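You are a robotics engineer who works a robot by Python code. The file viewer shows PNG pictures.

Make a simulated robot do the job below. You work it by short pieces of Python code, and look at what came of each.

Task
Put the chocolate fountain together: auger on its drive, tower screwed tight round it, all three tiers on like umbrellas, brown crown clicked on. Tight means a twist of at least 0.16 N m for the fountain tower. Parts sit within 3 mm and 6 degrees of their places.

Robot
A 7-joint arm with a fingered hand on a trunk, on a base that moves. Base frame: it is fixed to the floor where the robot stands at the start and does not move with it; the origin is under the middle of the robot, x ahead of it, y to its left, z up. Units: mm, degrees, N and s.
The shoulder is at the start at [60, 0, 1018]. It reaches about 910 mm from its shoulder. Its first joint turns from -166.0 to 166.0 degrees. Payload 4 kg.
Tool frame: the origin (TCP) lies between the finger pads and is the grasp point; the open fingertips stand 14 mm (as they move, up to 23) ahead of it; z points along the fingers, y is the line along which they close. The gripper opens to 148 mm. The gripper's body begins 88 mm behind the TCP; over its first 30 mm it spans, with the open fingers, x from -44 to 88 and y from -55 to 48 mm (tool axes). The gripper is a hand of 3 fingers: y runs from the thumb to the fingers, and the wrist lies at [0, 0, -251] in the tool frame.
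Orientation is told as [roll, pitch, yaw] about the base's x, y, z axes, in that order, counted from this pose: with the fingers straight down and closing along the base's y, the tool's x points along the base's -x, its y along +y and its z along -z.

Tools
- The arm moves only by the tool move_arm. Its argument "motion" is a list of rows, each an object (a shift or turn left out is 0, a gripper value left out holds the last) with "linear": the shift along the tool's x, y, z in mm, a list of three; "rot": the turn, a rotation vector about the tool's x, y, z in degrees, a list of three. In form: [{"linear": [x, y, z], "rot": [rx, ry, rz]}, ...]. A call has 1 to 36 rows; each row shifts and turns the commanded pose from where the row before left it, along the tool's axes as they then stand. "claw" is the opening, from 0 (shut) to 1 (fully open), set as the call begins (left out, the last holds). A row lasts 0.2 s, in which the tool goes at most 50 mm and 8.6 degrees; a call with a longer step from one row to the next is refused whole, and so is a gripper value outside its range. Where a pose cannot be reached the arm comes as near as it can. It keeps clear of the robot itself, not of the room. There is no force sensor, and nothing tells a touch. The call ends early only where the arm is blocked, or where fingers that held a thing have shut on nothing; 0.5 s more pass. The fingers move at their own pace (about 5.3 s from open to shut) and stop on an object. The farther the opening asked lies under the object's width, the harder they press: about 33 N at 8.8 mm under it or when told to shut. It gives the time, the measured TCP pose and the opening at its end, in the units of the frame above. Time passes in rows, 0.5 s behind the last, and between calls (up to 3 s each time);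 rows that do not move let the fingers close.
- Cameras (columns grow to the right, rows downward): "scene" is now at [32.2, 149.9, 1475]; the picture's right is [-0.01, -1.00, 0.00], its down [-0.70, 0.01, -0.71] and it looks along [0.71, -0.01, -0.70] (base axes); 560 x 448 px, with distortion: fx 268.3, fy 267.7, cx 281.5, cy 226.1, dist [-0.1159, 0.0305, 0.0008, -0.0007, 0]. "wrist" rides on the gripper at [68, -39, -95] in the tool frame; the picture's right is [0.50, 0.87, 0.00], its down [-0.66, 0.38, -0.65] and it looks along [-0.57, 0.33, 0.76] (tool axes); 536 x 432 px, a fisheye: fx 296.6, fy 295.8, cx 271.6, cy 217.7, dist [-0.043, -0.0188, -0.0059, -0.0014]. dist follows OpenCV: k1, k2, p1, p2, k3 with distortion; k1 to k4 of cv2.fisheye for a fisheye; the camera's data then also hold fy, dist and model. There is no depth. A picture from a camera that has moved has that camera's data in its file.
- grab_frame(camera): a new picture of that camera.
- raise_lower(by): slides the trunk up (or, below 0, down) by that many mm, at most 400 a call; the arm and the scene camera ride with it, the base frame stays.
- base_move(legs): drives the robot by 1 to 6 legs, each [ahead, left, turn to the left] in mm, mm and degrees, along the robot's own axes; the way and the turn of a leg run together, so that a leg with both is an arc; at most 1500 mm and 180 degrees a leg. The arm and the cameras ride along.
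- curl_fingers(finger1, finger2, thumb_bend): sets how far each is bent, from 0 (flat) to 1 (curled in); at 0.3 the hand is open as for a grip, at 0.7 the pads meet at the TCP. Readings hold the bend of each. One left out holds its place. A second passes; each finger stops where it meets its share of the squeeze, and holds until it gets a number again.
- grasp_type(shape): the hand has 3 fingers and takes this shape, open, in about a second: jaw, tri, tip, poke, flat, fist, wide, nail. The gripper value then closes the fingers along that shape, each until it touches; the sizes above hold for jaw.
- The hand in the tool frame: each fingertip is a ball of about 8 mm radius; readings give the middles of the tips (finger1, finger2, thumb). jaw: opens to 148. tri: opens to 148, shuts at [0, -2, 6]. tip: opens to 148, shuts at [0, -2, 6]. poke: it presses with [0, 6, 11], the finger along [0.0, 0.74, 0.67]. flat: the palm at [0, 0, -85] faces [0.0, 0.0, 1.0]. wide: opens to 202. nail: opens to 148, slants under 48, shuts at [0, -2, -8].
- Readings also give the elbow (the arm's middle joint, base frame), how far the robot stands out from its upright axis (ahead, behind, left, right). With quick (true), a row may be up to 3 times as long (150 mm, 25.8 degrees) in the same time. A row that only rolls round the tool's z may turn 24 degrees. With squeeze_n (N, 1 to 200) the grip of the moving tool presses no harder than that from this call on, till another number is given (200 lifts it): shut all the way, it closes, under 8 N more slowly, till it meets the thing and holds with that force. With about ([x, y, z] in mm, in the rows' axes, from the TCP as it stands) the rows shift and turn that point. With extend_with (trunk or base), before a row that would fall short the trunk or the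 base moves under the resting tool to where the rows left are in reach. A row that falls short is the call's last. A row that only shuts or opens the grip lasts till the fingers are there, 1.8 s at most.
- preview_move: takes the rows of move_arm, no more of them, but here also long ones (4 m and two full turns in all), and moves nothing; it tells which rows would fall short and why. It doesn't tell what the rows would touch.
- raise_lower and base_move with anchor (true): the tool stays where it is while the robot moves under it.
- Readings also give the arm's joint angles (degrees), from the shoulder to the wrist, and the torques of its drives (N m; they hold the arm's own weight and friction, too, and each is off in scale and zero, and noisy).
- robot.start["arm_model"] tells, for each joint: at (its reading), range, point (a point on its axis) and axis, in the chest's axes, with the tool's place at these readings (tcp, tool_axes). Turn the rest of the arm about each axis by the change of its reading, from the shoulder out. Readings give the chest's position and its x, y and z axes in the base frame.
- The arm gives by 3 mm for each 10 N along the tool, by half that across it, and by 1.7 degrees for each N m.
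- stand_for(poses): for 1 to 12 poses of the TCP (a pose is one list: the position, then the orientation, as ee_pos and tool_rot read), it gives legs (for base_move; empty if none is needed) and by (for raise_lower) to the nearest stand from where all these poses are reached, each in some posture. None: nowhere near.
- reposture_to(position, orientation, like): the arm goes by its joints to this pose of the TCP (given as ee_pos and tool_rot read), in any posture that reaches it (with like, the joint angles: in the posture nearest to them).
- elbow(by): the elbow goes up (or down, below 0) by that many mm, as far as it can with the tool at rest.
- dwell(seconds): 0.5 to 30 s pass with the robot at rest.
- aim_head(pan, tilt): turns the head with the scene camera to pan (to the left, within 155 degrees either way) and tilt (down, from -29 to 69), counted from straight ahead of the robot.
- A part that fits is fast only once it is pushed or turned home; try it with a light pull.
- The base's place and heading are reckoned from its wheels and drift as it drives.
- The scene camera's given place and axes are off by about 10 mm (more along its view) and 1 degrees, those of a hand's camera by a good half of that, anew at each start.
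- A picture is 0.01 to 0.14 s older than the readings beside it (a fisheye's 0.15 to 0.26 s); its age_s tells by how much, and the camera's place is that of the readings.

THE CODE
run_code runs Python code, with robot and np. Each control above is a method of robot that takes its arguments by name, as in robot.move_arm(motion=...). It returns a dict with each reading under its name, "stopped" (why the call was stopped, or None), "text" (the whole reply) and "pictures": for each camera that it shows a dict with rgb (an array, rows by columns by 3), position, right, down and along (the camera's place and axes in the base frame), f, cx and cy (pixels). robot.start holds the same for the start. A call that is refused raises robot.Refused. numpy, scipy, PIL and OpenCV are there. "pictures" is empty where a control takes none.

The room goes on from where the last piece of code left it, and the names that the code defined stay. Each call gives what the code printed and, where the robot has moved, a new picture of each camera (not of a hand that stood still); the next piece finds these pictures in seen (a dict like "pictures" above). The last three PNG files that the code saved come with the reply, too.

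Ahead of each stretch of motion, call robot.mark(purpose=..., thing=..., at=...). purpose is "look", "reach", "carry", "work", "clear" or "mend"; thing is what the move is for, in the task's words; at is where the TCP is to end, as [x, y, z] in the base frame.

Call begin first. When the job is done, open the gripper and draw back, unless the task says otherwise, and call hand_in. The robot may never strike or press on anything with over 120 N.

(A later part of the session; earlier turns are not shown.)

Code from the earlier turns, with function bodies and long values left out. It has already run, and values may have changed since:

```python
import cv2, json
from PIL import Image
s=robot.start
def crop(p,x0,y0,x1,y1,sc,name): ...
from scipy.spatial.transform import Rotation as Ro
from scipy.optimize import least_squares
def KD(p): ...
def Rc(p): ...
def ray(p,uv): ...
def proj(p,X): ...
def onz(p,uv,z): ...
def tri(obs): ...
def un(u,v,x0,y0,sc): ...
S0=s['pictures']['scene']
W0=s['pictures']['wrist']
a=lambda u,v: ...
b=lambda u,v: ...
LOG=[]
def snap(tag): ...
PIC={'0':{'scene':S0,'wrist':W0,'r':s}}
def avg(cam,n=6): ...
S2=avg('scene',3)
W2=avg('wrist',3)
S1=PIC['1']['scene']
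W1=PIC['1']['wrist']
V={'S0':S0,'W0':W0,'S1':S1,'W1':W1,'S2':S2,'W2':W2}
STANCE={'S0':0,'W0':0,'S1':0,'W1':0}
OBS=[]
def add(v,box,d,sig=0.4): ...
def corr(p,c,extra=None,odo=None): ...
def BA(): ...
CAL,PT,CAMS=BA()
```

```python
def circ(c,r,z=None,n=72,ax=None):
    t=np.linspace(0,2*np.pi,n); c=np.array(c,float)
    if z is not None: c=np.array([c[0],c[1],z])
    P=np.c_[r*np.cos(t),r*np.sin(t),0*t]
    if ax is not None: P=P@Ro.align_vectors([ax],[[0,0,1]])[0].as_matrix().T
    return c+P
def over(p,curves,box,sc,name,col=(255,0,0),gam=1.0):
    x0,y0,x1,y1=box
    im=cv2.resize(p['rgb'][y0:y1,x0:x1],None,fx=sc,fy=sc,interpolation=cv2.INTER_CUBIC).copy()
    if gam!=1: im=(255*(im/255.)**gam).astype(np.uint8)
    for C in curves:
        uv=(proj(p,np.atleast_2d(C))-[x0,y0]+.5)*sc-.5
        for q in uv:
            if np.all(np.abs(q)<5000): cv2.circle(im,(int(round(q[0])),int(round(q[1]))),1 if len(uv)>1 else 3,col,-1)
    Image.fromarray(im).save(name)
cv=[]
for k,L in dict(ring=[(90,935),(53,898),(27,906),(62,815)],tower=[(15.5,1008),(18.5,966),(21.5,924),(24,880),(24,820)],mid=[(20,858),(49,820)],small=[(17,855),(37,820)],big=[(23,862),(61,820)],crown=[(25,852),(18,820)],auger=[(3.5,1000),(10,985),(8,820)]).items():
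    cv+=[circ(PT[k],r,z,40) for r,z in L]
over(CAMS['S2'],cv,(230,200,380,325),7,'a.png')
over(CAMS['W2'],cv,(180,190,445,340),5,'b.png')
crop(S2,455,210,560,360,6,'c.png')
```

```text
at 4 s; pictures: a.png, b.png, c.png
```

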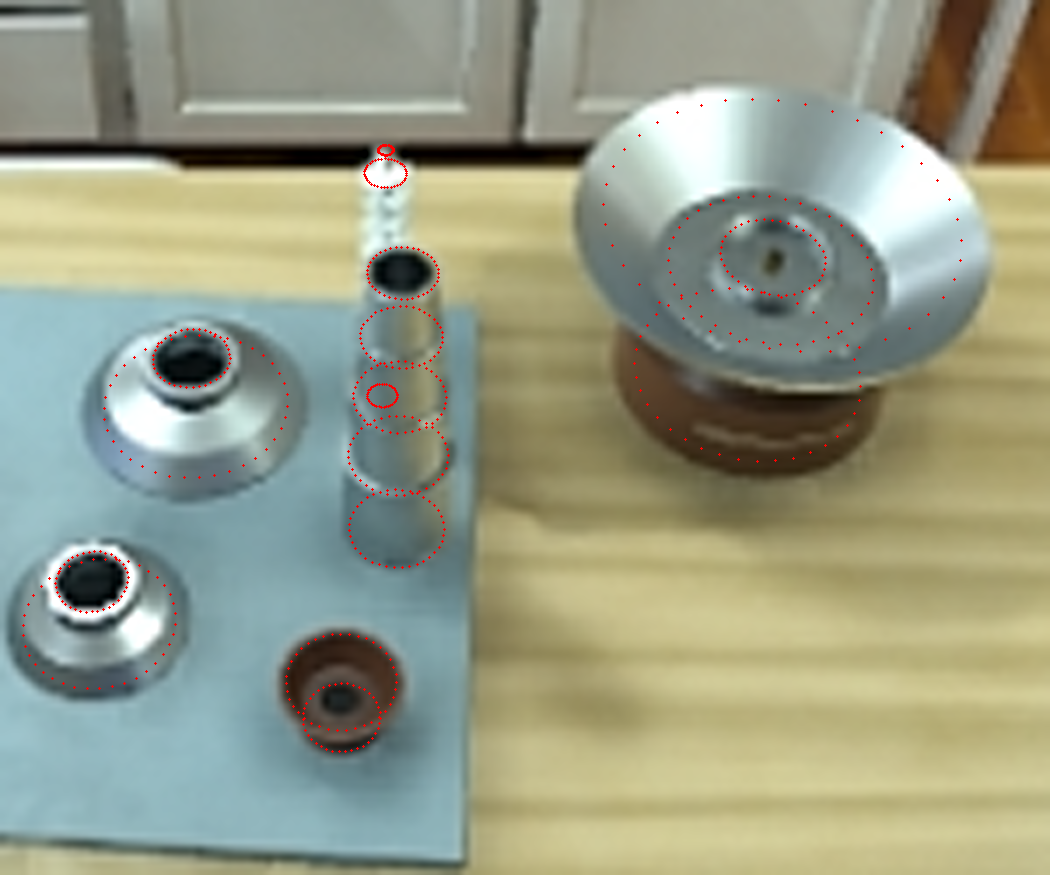

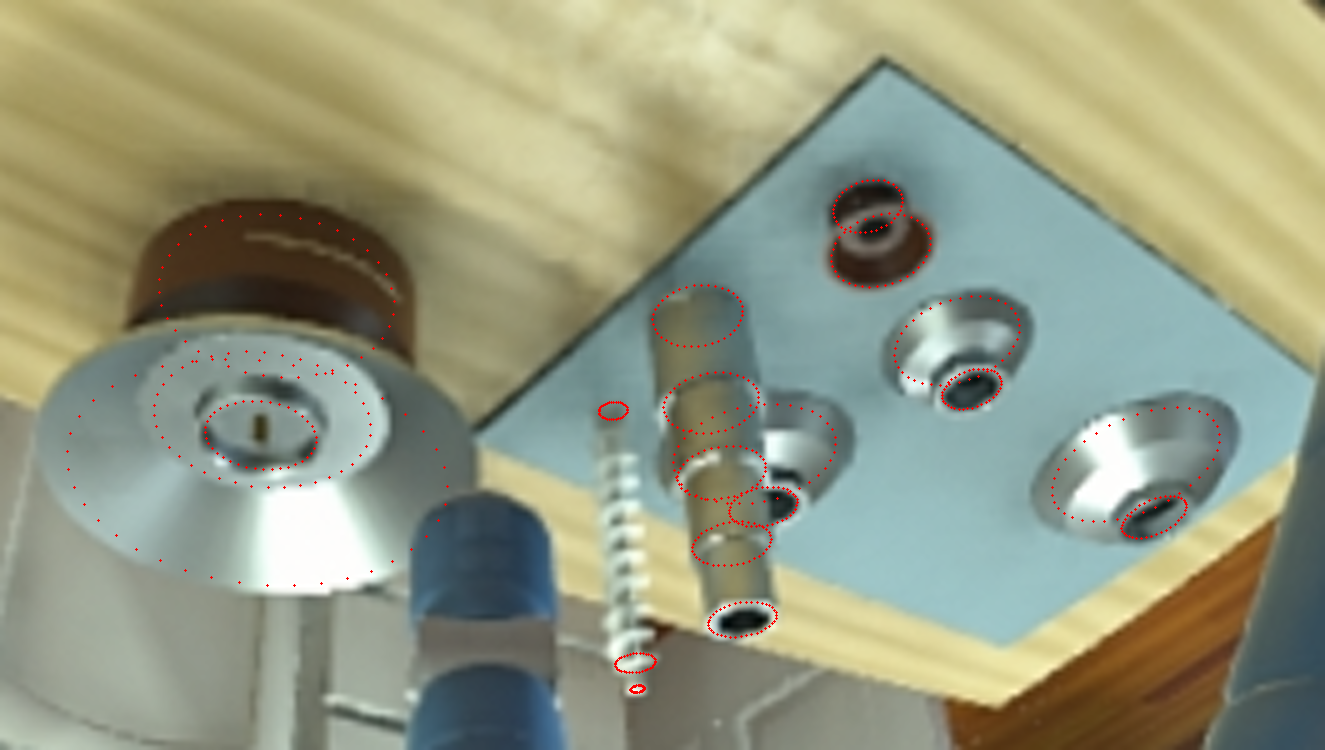

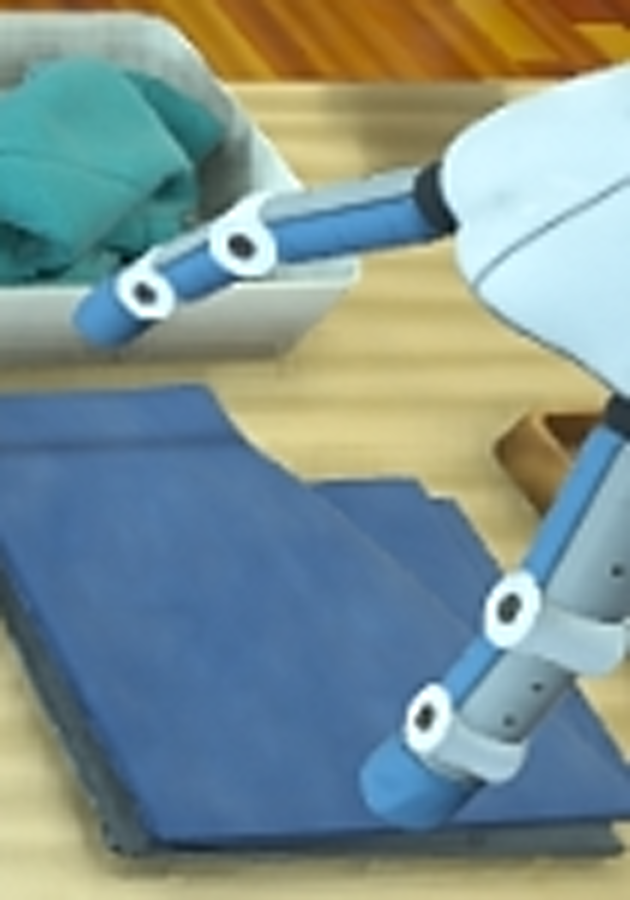

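```python
for z in (0,50,100,150,200,250):
    print(z,'S0',onz(CAMS['S0'],(330,354.5),z)[:2],'W0',onz(CAMS['W0'],un(400,168,0,0,2),z)[:2],'W2',onz(CAMS['W2'],un(355,418,260,0,5),z)[:2],onz(CAMS['W2'],un(0,200,260,0,5),z)[:2],onz(CAMS['W2'],un(655,630,260,0,5),z)[:2])
print('table edge',onz(CAMS['W2'],un(300,492,260,0,5),815),onz(CAMS['S2'],(290,375),815))
for z in (100,200,300,400):
    print(z,[onz(CAMS['W2'],un(*uv,260,0,5),z)[:2]-[231,-241] for uv in [(318,356),(330,325),(235,268),(430,388),(478,415),(192,228),(95,60),(605,392)]])
crop(S2,100,360,560,448,3,'a.png')
crop(W2,100,0,460,220,3,'b.png')
```

```text
0 S0 [ 556.01 -122.74] W0 [ 573.42 -391.74] W2 [ 545.12 -114.55] [ 530.38 -498.67] [546.66 276.51]
50 S0 [ 538.41 -113.54] W0 [ 556.89 -387.02] W2 [ 539.85 -129.53] [ 525.66 -499.39] [541.34 247.  ]
100 S0 [ 520.81 -104.34] W0 [ 540.36 -382.3 ] W2 [ 534.59 -144.51] [ 520.94 -500.11] [536.02 217.5 ]
150 S0 [503.21 -95.14] W0 [ 523.83 -377.59] W2 [ 529.32 -159.49] [ 516.22 -500.82] [530.7 188. ]
200 S0 [485.61 -85.94] W0 [ 507.29 -372.87] W2 [ 524.06 -174.47] [ 511.51 -501.54] [525.38 158.5 ]
250 S0 [468.   -76.75] W0 [ 490.76 -368.15] W2 [ 518.79 -189.45] [ 506.79 -502.26] [520.05 129.  ]
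table edge [ 495.57 -359.38  815.  ] [ 498.78 -123.52  815.  ]
100 [array([273.51,  38.01]), array([243.73,  30.9 ]), array([244.16, -63.58]), array([242.23, 135.2 ]), array([237.72, 185.17]), array([ 232.31, -112.39]), array([ 140.76, -257.43]), array([147.71, 267.61])]
200 [array([265.39,  12.74]), array([238.  ,   6.21]), array([238.39, -80.7 ]), array([236.63, 102.14]), array([232.47, 148.1 ]), array([ 227.5 , -125.59]), array([ 143.3 , -258.99]), array([149.68, 223.92])]
300 [array([257.27, -12.53]), array([232.27, -18.49]), array([232.63, -97.82]), array([231.02,  69.07]), array([227.23, 111.02]), array([ 222.69, -138.8 ]), array([ 145.83, -260.56]), array([151.66, 180.23])]
400 [array([249.16, -37.8 ]), array([226.55, -43.19]), array([ 226.87, -114.94]), array([225.41,  36.01]), array([221.98,  73.95]), array([ 217.88, -152.  ]), array([ 148.36, -262.13]), array([153.63, 136.54])]
at 4 s; pictures: a.png, b.png
```

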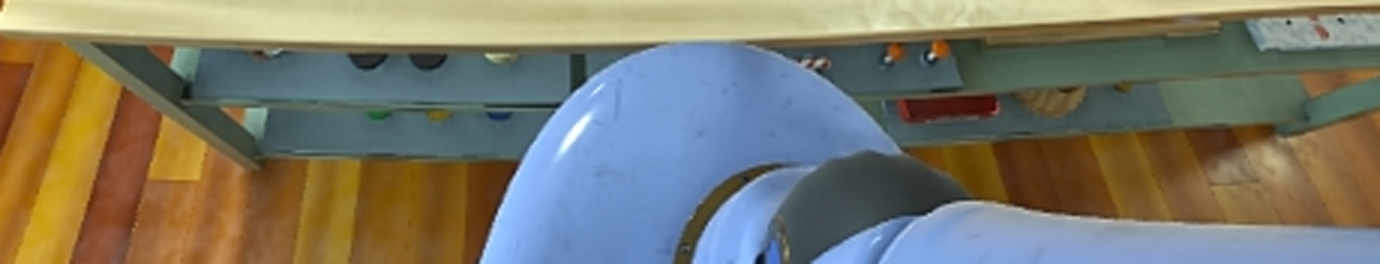

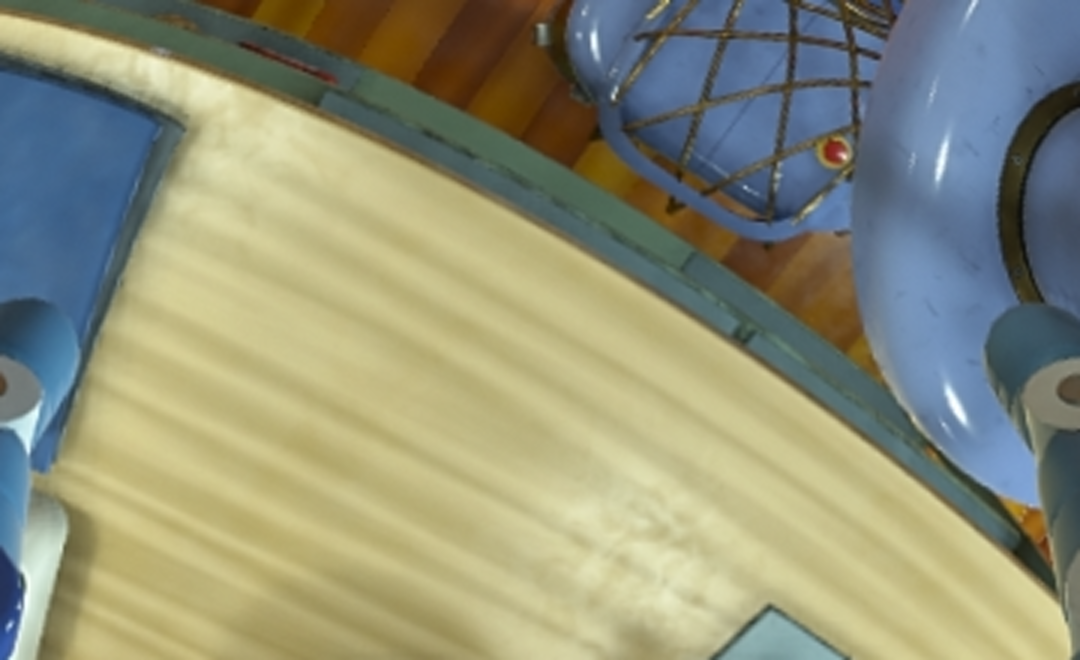

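```python
from scipy.interpolate import PchipInterpolator, CubicSpline
R0=np.diag([-1.,1,-1])
def RT(rpy): return Ro.from_euler('xyz',rpy,degrees=True).as_matrix()@R0
def RPY(R): return Ro.from_matrix(R@R0.T).as_euler('xyz',degrees=True)
ST={}
def upd(r,show=True):
    ST.clear(); ST.update({k:v for k,v in r.items() if k!='pictures'}); LOG.append(dict(ST))
    if show: print('t',r['time'],'stop',r['stopped'],'p',r['ee_pos'],'rot',r['tool_rot'],'w',r['gripper_width'],'\n  tips',r['fingertips'],'\n  q',r['joint angles'],'tau',r['joint torques'],'chest',r['chest position'])
    return r
CMD={}
def sync(): CMD['p']=np.array(ST['ee_pos'],float); CMD['R']=RT(ST['tool_rot'])
def rows_from(poses):
    p,R=CMD['p'],CMD['R']; rows=[]
    for q,Q in poses:
        rows.append({'linear':[round(float(v),3) for v in R.T@(q-p)],'rot':[round(float(v),4) for v in Ro.from_matrix(R.T@Q).as_rotvec(degrees=True)]}); p,R=q,Q
    return rows
def path(wps,v=40,w=7,ease=True,nmin=1):
    P=np.array([CMD['p']]+[np.array(x[0],float) for x in wps])
    E=np.array([RPY(CMD['R'])]+[np.array(x[1],float) for x in wps]); E[0,2]+=360*round((E[1,2]-E[0,2])/360)
    d=np.maximum(np.maximum(np.linalg.norm(np.diff(P,axis=0),axis=1)/v,np.linalg.norm(np.diff(E,axis=0),axis=1)/w),1e-3)
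    u=np.r_[0,np.cumsum(d)]; F=PchipInterpolator(u,np.c_[P,E])
    uu=np.linspace(0,u[-1],400); Y=F(uu)
    sl=np.r_[0,np.cumsum(np.maximum(np.linalg.norm(np.diff(Y[:,:3],axis=0),axis=1)/v,np.linalg.norm(np.diff(Y[:,3:],axis=0),axis=1)/w)+1e-9)]
    n=max(nmin,1)
    while True:
        k=np.arange(n); pr=np.minimum(1,np.minimum(k+1,n-k)/3.) if ease else np.ones(n)
        if pr.sum()>=sl[-1]-1e-6: break
        n+=1
    ss=np.cumsum(pr)/pr.sum()*sl[-1]; Y=F(np.interp(ss,sl,uu))
    return [(y[:3],RT(y[3:])) for y in Y]
def run(poses,show=True,**kw):
    r=robot.move_arm(motion=rows_from(poses),**kw); upd(r,show)
    if r['stopped']: print('STOPPED',r['text']); sync()
    else: CMD['p'],CMD['R']=np.array(poses[-1][0]),poses[-1][1]
    return r
def go(wps,v=40,w=7,ease=True,nmin=1,**kw): return run(path(wps,v,w,ease,nmin),**kw)
def pv(wps,**kw): print(robot.preview_move(motion=rows_from(path(wps,**kw)))['text'])
def shot(tag,n=3):
    V['S'+tag]=avg('scene',1); V['W'+tag]=avg('wrist',n); RD[tag]=dict(ST)
RD={}
robot.mark(purpose='reach',thing='auger',at=[504,-457,1250])
upd(robot.base_move(legs=[[30,20,0]])); sync(); print(ST['robot x, y, heading'])
shot('3')
pv([([800,-240,1110],[0,0,40]),([918,-118,1050],[0,0,60]),([918,-118,1005],[0,0,60]),([918,-118,1130],[0,0,60]),([935,-319,1100],[0,0,60])])
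```

```text
t 5.4 stop None p [502.6, -457.0, 1251.0] rot [0.0, 0.0, 0.1] w 148.0 
  tips [[70.6, 40.8, 6.4], [-70.9, 41.1, 6.2], [0.1, -80.8, 6.2]] 
  q [10.4, -13.9, -33.6, 105.6, -7.6, 86.0, -132.7] tau [-0.17, -1.51, 1.4, -7.36, -0.15, 0.05, 0.1] chest [261.5, -222.8, 1153.7]
[265.5, -218.2, 0.2]
every row is in reach
fingertips at the last pose, as now bent (base frame): [[864.0, -361.0, 1094.0], [935.0, -238.0, 1094.0], [1006.0, -361.0, 1094.0]]
at 5 s; pictures: scene, wrist
```

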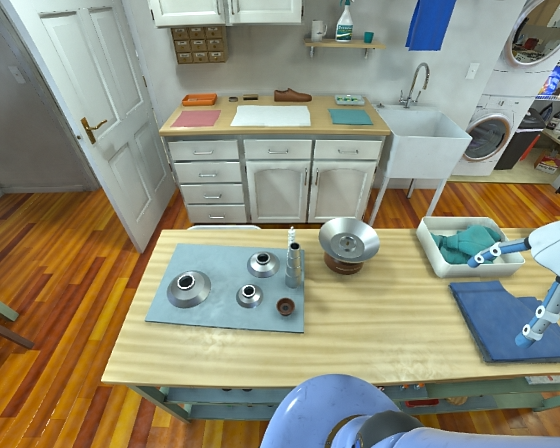

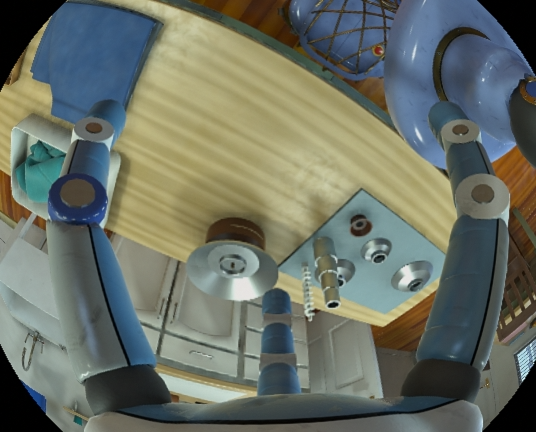

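```python
robot.mark(purpose='reach',thing='auger',at=[918,-118,1003])
go([([820,-245,1085],[0,0,15])],v=48,claw=0.8)
shot('4')
crop(V['W4'],0,0,536,432,2,'a.png')
```

```text
t 8.1 stop None p [820.4, -246.1, 1086.5] rot [-0.1, 0.4, 14.9] w 115.1 
  tips [[57.7, 33.0, 6.2], [-58.1, 33.1, 5.6], [-0.5, -67.3, 6.3]] 
  q [-6.2, 28.4, -12.4, 85.8, 6.2, 66.8, -111.9] tau [0.31, -10.11, -0.49, -6.69, 0.0, -0.04, 0.0] chest [260.4, -223.3, 1154.0]
at 8 s; pictures: scene, wrist, a.png
```

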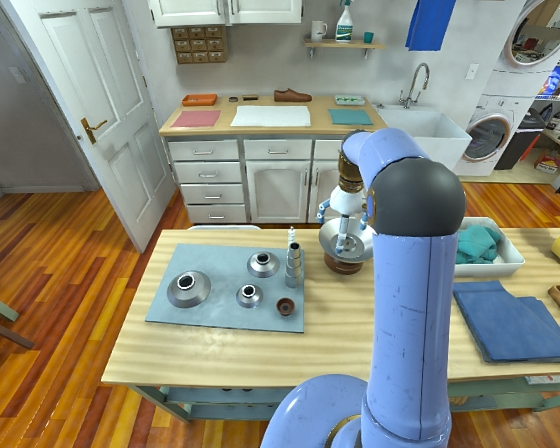

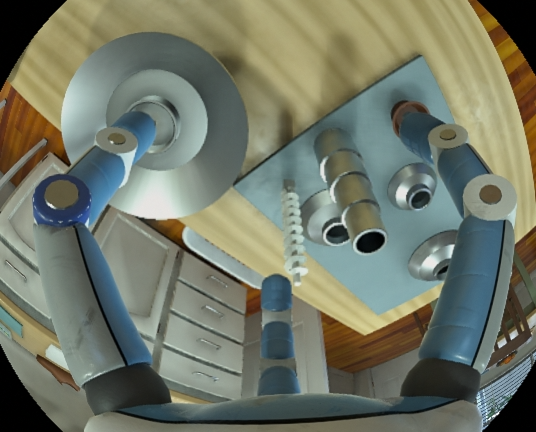

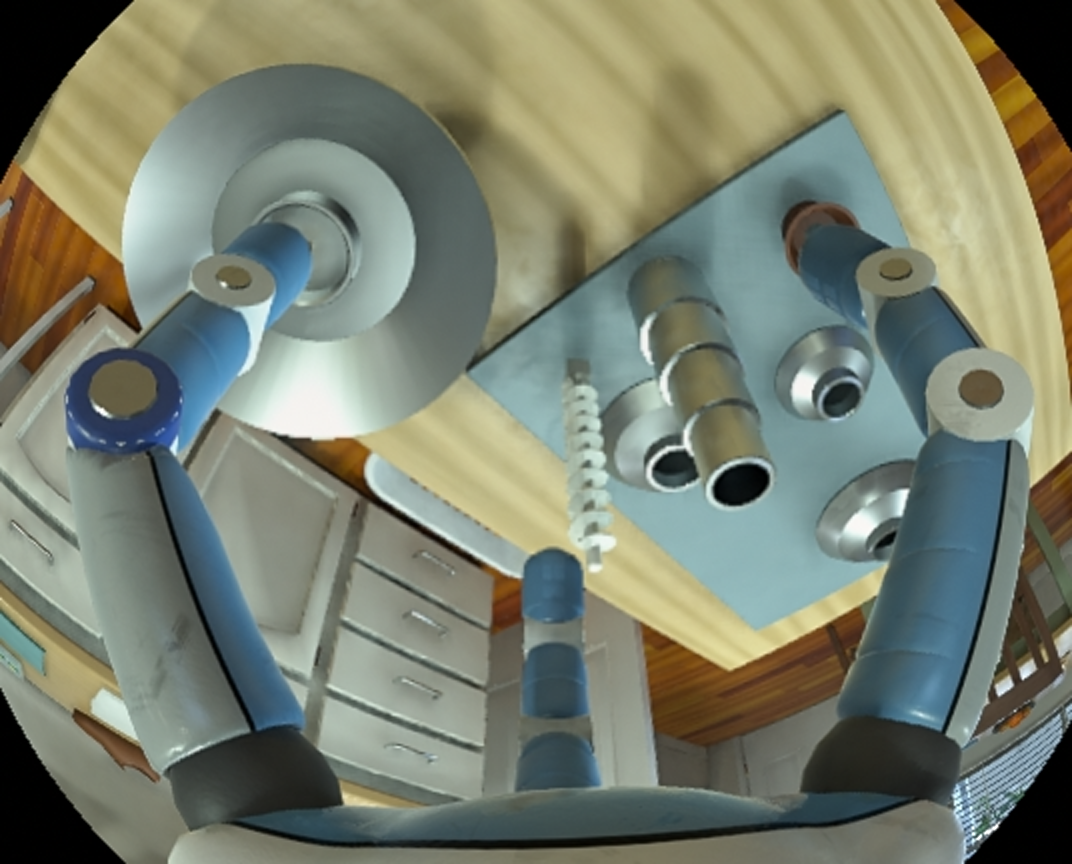

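```python
crop(V['W4'],225,110,400,300,5,'a.png')
go([([890,-195,1060],[0,0,5])],v=45,claw=0.5)
shot('5')
crop(V['W5'],0,0,536,432,2,'b.png')
```

```text
t 9.3 stop None p [889.3, -196.3, 1060.6] rot [-0.2, 0.2, 4.9] w 72.9 
  tips [[34.1, 19.8, 4.9], [-34.3, 20.0, 5.0], [0.2, -47.6, 5.8]] 
  q [-9.4, 42.6, -12.1, 66.4, 8.5, 72.1, -97.3] tau [-0.25, -12.09, -0.51, -6.78, -0.01, -0.01, 0.0] chest [260.5, -223.2, 1154.0]
at 9 s; pictures: scene, wrist, a.png, b.png
```

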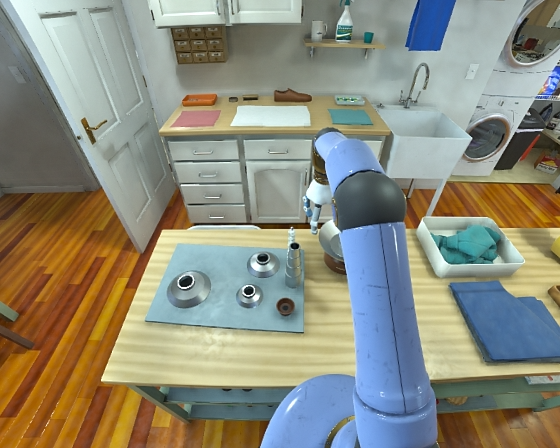

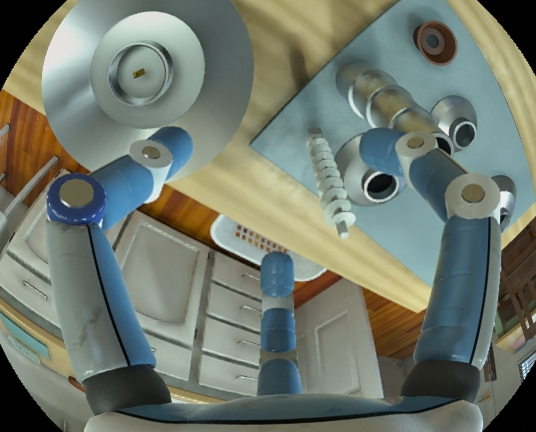

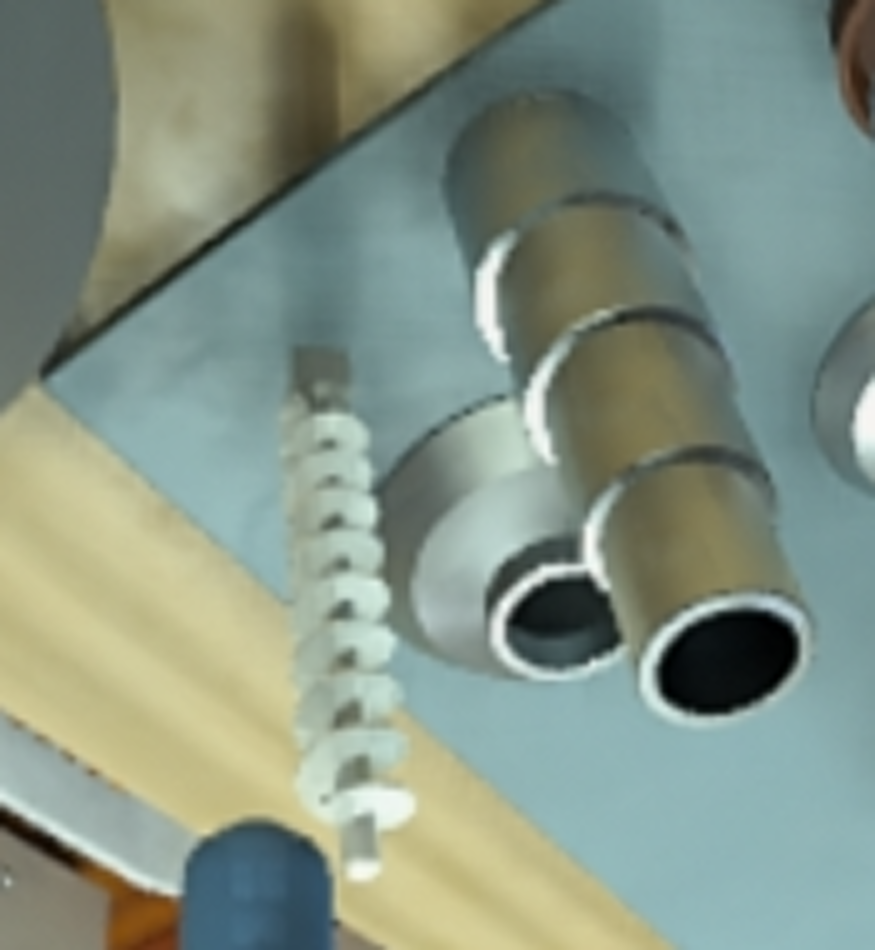

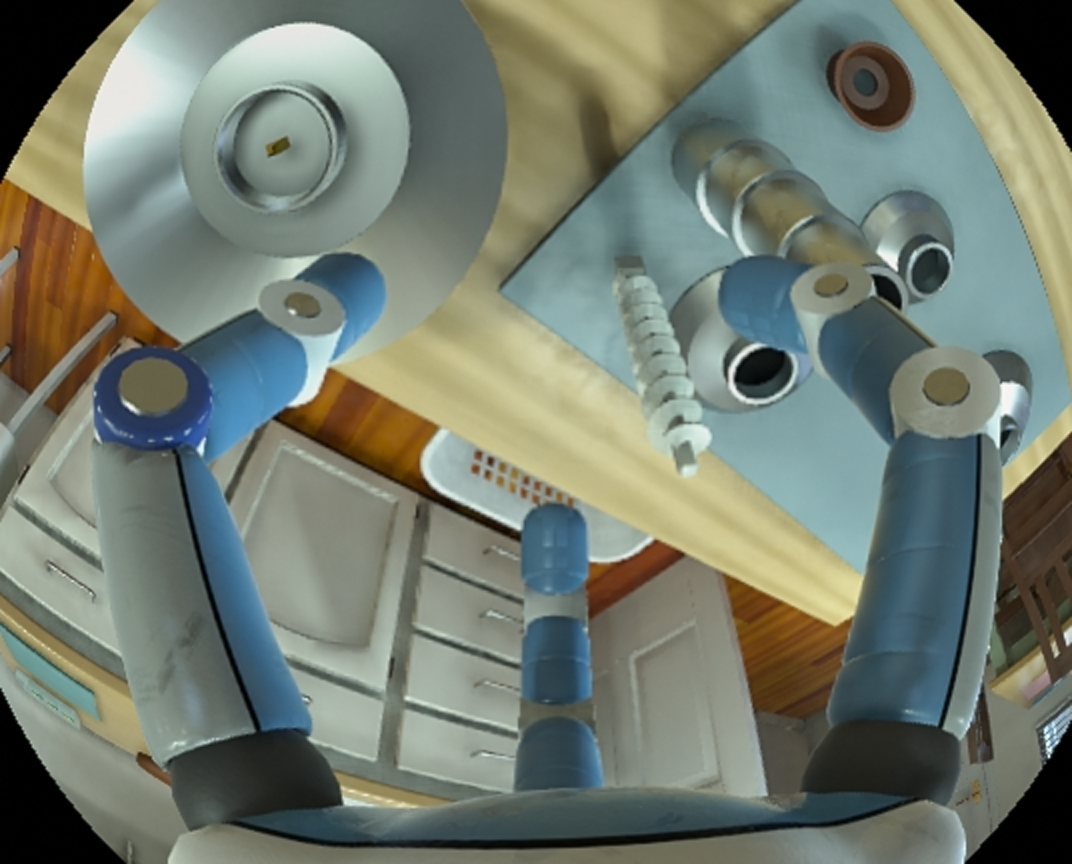

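```python
V['W5']=avg('wrist',12)
crop(V['W5'],100,34,180,114,12,'a.png')
crop(V['W5'],295,120,365,245,8,'b.png')
crop(V['W5'],330,10,490,210,5,'c.png')
```

```text
at 9 s; pictures: a.png, b.png, c.png
```

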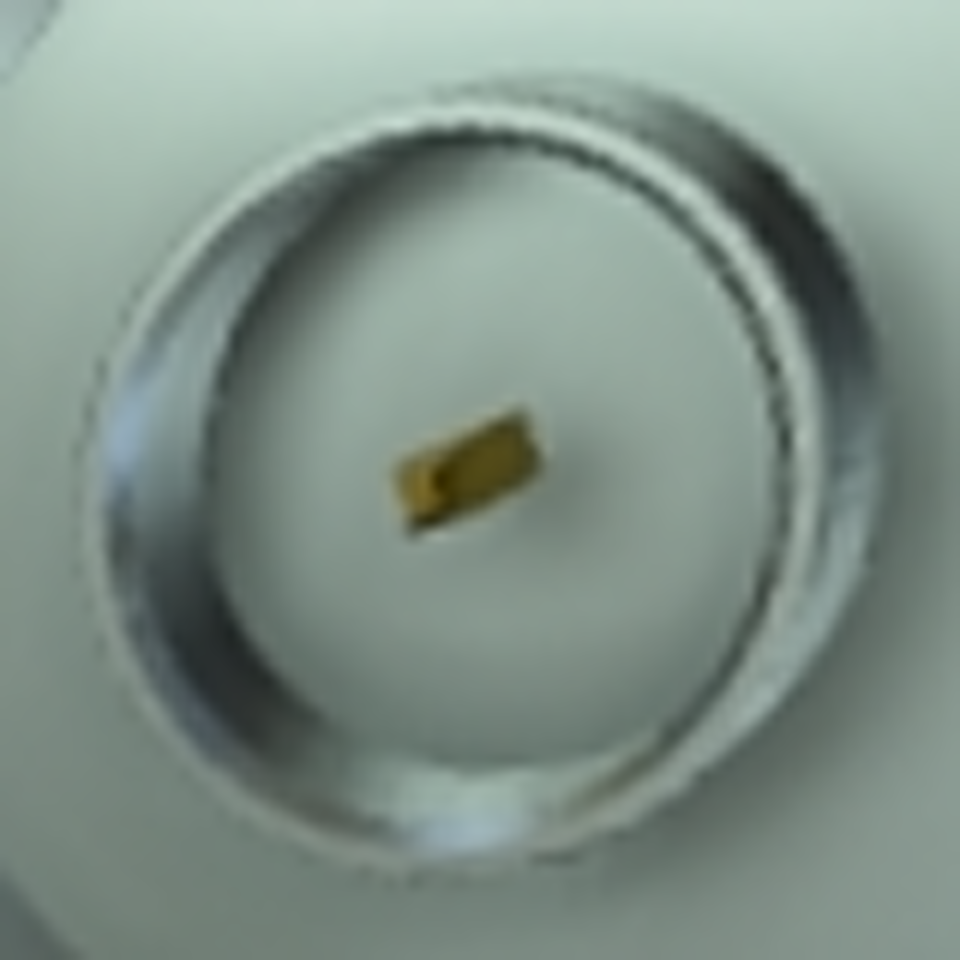

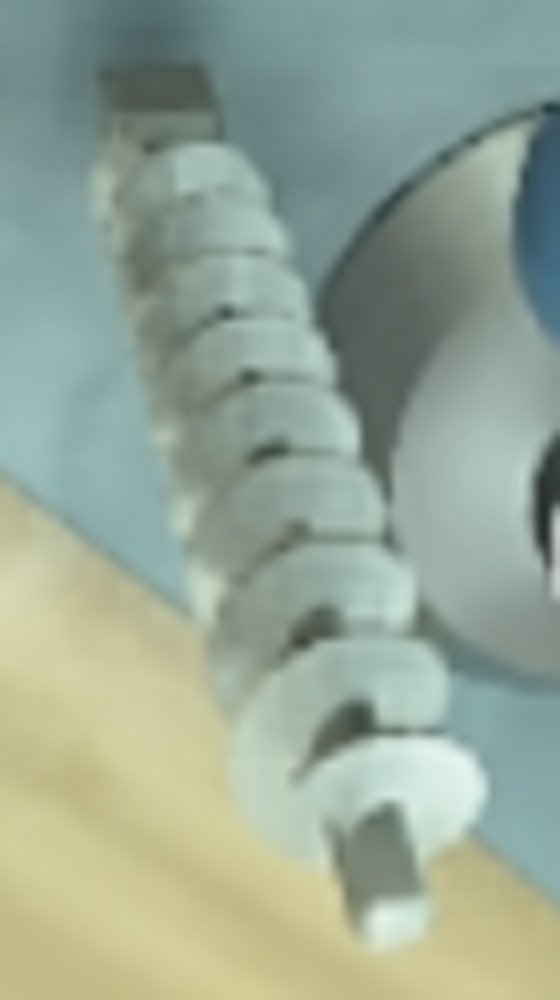

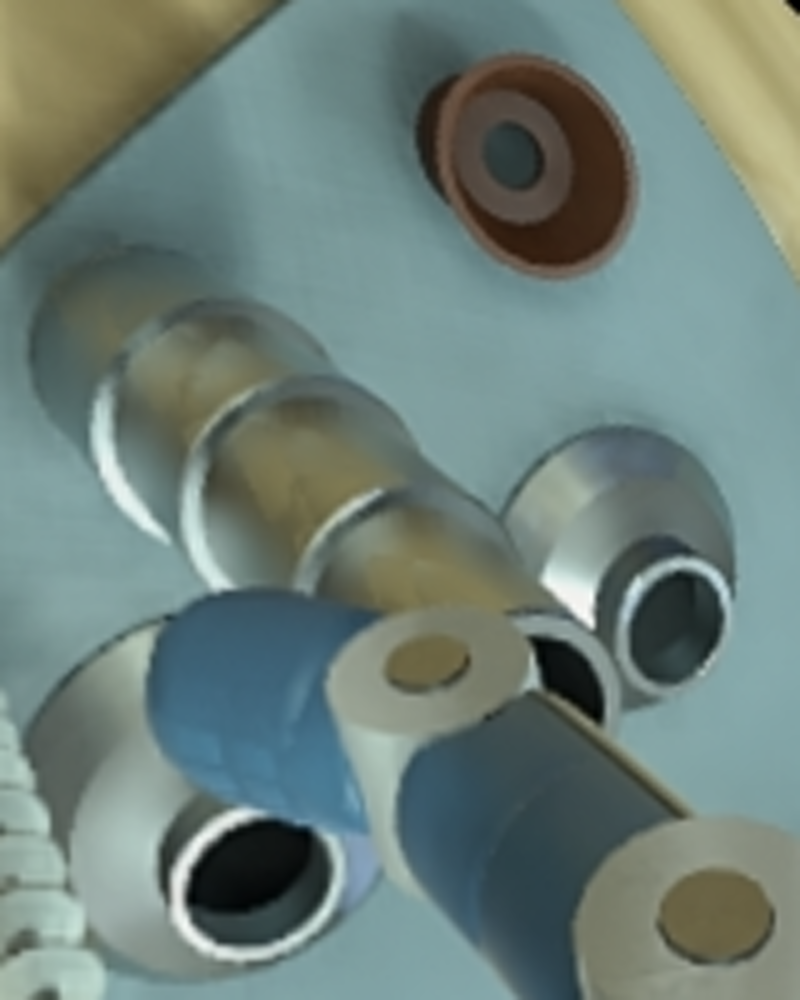

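```python
from scipy.ndimage import map_coordinates, gaussian_filter
add('W4',(225,110,5),dict(mFR=(44,381),tower=(727,659),auger=(362,867)))
add('W4',(0,0,2),dict(mNR=(843,112),mFL=(757,630),tFL=(733,670),small=(840,397)))
add('W5',(0,0,2),dict(mFR=(500,291),tFL=(838,625)))
add('W5',(295,120,8),dict(auger=(393,925)))
add('W5',(330,10,5),dict(small=(674,627),mid=(257,885),crownh=(513,156),crown=(538,165)))
add('W5',(100,34,12),dict(ring=(455,487),pin=(420,490)))
for k in('S2','W2'): STANCE[k]=0
CAL,PT,CAMS=BA()
crop(V['S3'],135,205,390,340,5,'a.png')
crop(V['W3'],180,180,445,330,5,'b.png')
```

```text
cost 44.58144067151391 235 {'S': array([-2.15,  0.31, 11.37,  0.68,  0.45,  0.41]), 'W': array([-0.01, -0.08, -2.29,  0.39,  0.06,  0.04])} [-5.64  3.38 -0.11] [4.1  4.12 5.63 0.22 0.23 0.21 3.03 3.04 4.92 0.12 0.2  0.2 ]
auger [ 914.18 -114.89 1001.54] [3.68 3.51 4.63]
big [807.32 237.57 862.92] [4.48 4.31 5.04]
crown [720.3  -90.43 851.18] [3.8  3.58 4.81]
crownh [719.66 -89.95 837.25] [3.8  3.59 4.81]
mFL [1017.19  330.71  820.31] [4.83 5.13 4.85]
mFR [ 974.14 -170.21  820.27] [3.9  3.49 4.85]
mNL [686.8  355.3  820.28] [4.59 4.71 4.85]
mNR [ 645.27 -142.05  820.26] [3.84 3.59 4.84]
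mid [906.73 -15.41 860.84] [3.86 3.75 4.84]
pin [ 925.71 -317.44  913.12] [3.72 3.44 4.91]
ring [ 926.07 -316.17  909.09] [3.74 3.46 4.97]
small [773.95  26.78 855.64] [3.88 3.74 4.78]
tFL [1106.9   421.84  813.39] [5.38 5.58 5.25]
tower [ 825.6  -119.62 1009.51] [3.62 3.45 4.58]
at 9 s; pictures: a.png, b.png
```

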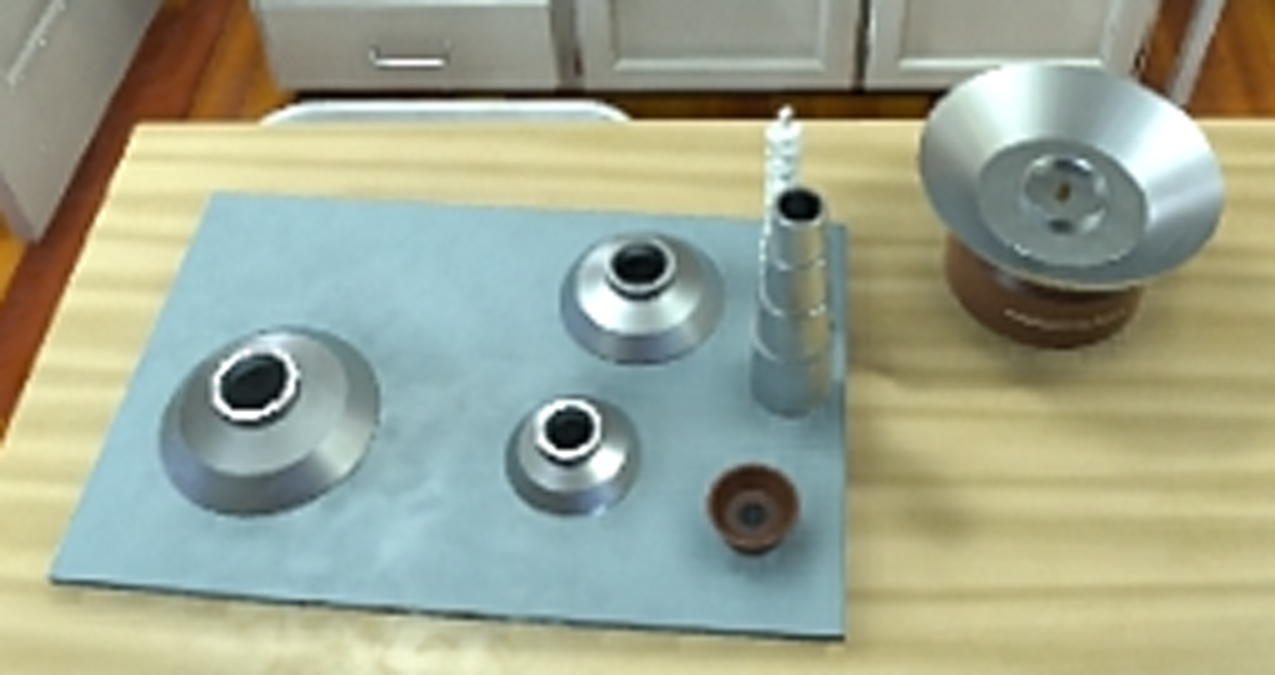

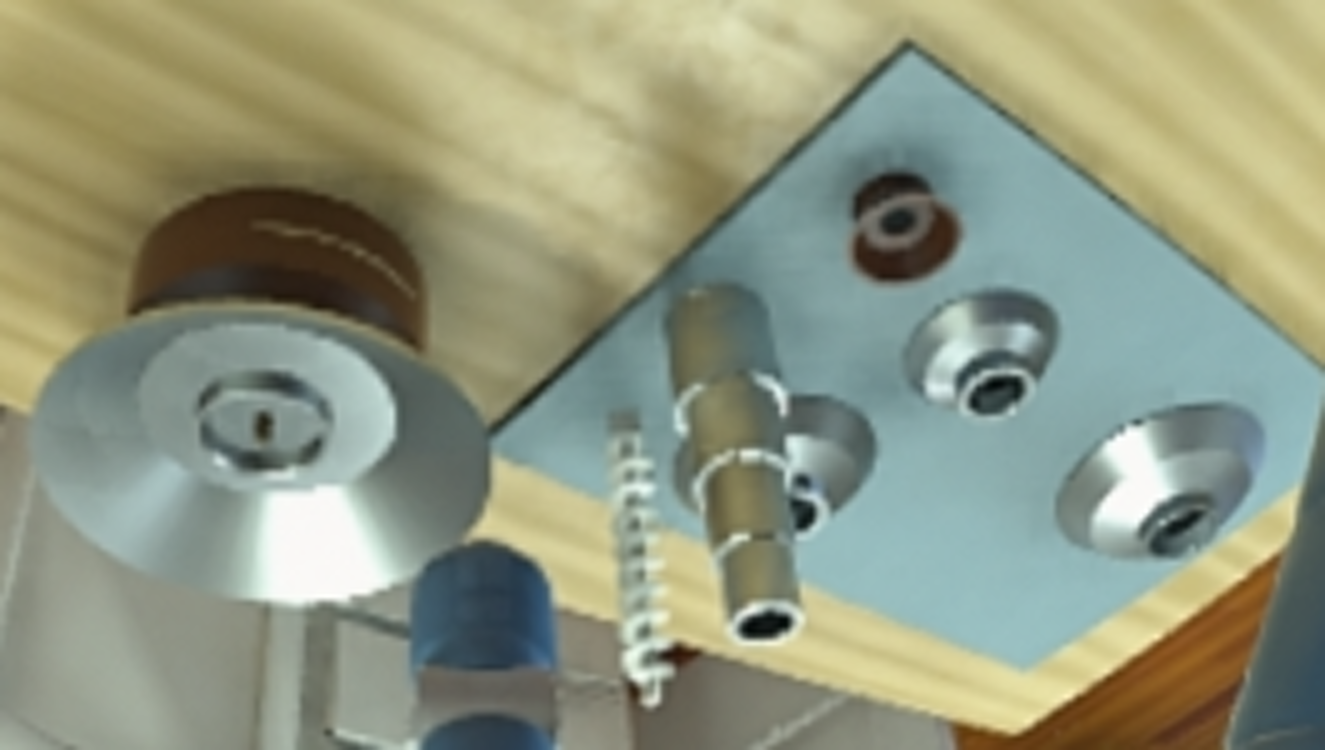

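```python
add('S3',(135,205,5),dict(mNR=(844,633),mNL=(51,577),mFL=(214,192),mFR=(847,227),big=(255,385),mid=(639,264),small=(569,426),tower=(800,205),auger=(786,111),tFL=(135,124),crownh=(752,514),crown=(753,502),ring=(1064,188)))
add('W3',(180,180,5),dict(mNR=(908,44),mFL=(1029,672),mFR=(490,437),big=(1180,525),small=(997,393),tower=(765,620),auger=(652,702),tFL=(1018,735),crownh=(896,221),ring=(264,433)))
W0['tips']=s['fingertips']
def toolcam(p,rd,c):
    q=corr(p,c); R=RT(rd['tool_rot']); t=np.array(rd['ee_pos'])
    q['position']=R.T@(q['position']-t)
    for k in('right','down','along'): q[k]=R.T@q[k]
    return q
def sil(p,c,r,n=36):
    d=np.array(c)-p['position'];L=np.linalg.norm(d)
    return circ(np.array(c)-d/L*r*r/L,r*np.sqrt(1-r*r/L/L),n=n,ax=d/L)
ims=[]
for t in '345':
    q=toolcam(V['W'+t],RD[t],CAL['W']); q0=toolcam(V['W'+t],RD[t],np.zeros(6)); print(q0['position'],np.round(Rc(q0)*100,2).ravel())
    row=[]
    for c in RD[t]['fingertips']:
        u,v=proj(q,c).astype(int); over(q,[sil(q,c,8),np.array(c)],(u-30,v-30,u+30,v+30),6,'t.png'); row.append(np.array(Image.open('t.png')))
        print(t,u-30,v-30)
    ims.append(np.hstack(row))
Image.fromarray(np.vstack(ims)).save('t.png')
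```

```text
[ 66.87 -39.38 -94.3 ] [ 49.73  86.76   0.07 -65.75  37.74 -65.21 -56.6   32.38  75.81]
3 412 99
3 243 276
3 75 100
[ 69.37 -38.28 -94.25] [ 49.72  86.76   0.06 -65.5   37.58 -65.55 -56.9   32.55  75.52]
4 378 113
4 239 264
4 97 115
[ 68.36 -41.06 -93.42] [ 50.09  86.55  -0.35 -65.58  37.69 -65.41 -56.48  32.99  75.64]
5 327 143
5 243 238
5 142 134
at 9 s; pictures: t.png
```

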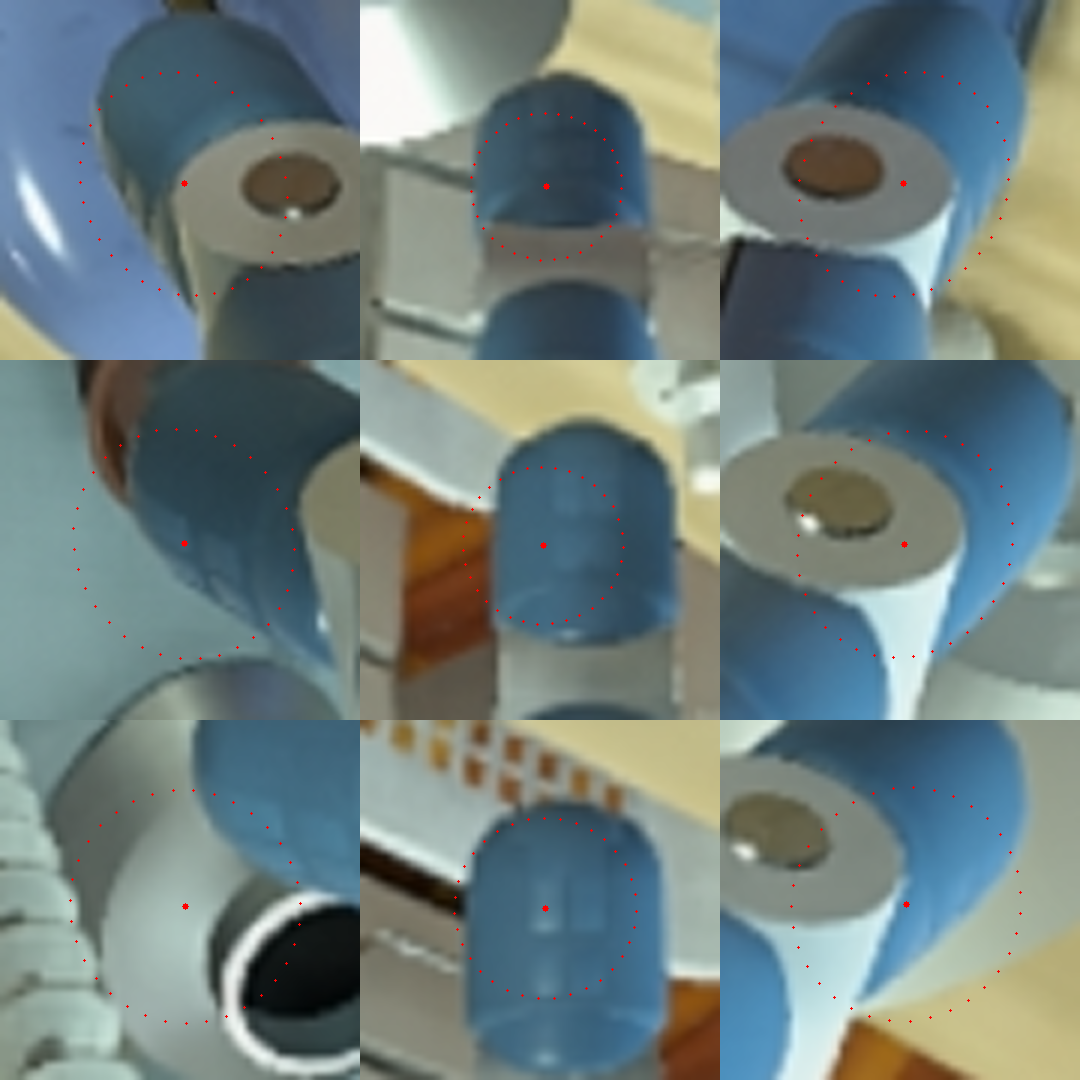

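```python
CAL,PT,CAMS=BA()
def ang(P,Q): d=Q-P; return np.degrees(np.arctan2(d[1],d[0])),np.hypot(d[0],d[1]),(P+Q)/2
c5=CAMS['W5'];c4=CAMS['W4']
print('foot5',ang(onz(c5,un(98,68,295,120,8),820.3),onz(c5,un(204,64,295,120,8),820.3)))
print('foot4',ang(onz(c4,un(292,346,225,110,5),820.3),onz(c4,un(347,349,225,110,5),820.3)))
print('pin5',ang(onz(c5,un(523,404,100,34,12),896),onz(c5,un(547,468,100,34,12),896)))
def ortho(p,c,half,z,res=0.1):
    g=np.arange(-half,half,res); Y,X=np.meshgrid(c[1]-g,c[0]-g)
    uv=proj(p,np.c_[X.ravel(),Y.ravel(),np.full(X.size,z)]).astype(np.float32).reshape(*X.shape,2)
    return cv2.remap(p['rgb'],uv[...,0],uv[...,1],cv2.INTER_CUBIC)
Image.fromarray(np.hstack([ortho(c5,PT['ring'],16,896,.06),ortho(c5,PT['auger'],16,820.3,.06)])).save('a.png')
crop(V['W5'],125,105,445,305,4,'b.png')
crop(V['W3'],65,85,490,330,3,'c.png')
```

```text
cost 60.561633262997354 293 {'S': array([-1.27,  2.2 ,  9.82,  0.73,  0.43,  0.38]), 'W': array([-0.76, -0.05, -3.93,  0.4 ,  0.19, -0.02])} [-2.73  0.47 -0.03] [3.6  3.96 5.32 0.19 0.19 0.17 2.97 3.02 5.33 0.1  0.14 0.16]
auger [ 912.81 -116.68 1003.75] [3.61 3.34 4.98]
big [805.19 234.63 864.91] [3.76 3.6  5.21]
crown [719.66 -92.32 853.75] [3.58 3.27 5.02]
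crownh [719.25 -91.99 840.04] [3.58 3.27 5.02]
mFL [1014.72  327.96  823.26] [4.05 4.12 5.05]
mFR [ 972.19 -171.34  823.2 ] [3.82 3.42 5.04]
mNL [685.2  351.76 823.21] [3.75 3.75 5.04]
mNR [ 645.28 -144.22  823.21] [3.6  3.25 5.04]
mid [905.21 -17.16 863.24] [3.65 3.44 5.08]
pin [ 924.7  -317.96  915.58] [3.82 3.44 5.19]
ring [ 924.84 -316.53  912.06] [3.81 3.43 5.1 ]
small [772.97  24.52 858.44] [3.55 3.31 5.01]
tFL [1103.88  419.65  815.64] [4.36 4.51 5.37]
tower [ 824.79 -121.4  1011.41] [3.54 3.23 4.92]
foot5 (np.float64(129.48553625945172), np.float64(16.47818274160981), array([ 907.98, -120.86,  820.3 ]))
foot4 (np.float64(131.3538119266183), np.float64(16.105402963569283), array([ 909.31, -120.64,  820.3 ]))
pin5 (np.float64(48.81466718398909), np.float64(5.9849127217097635), array([ 924.41, -316.68,  896.  ]))
at 9 s; pictures: a.png, b.png, c.png
```

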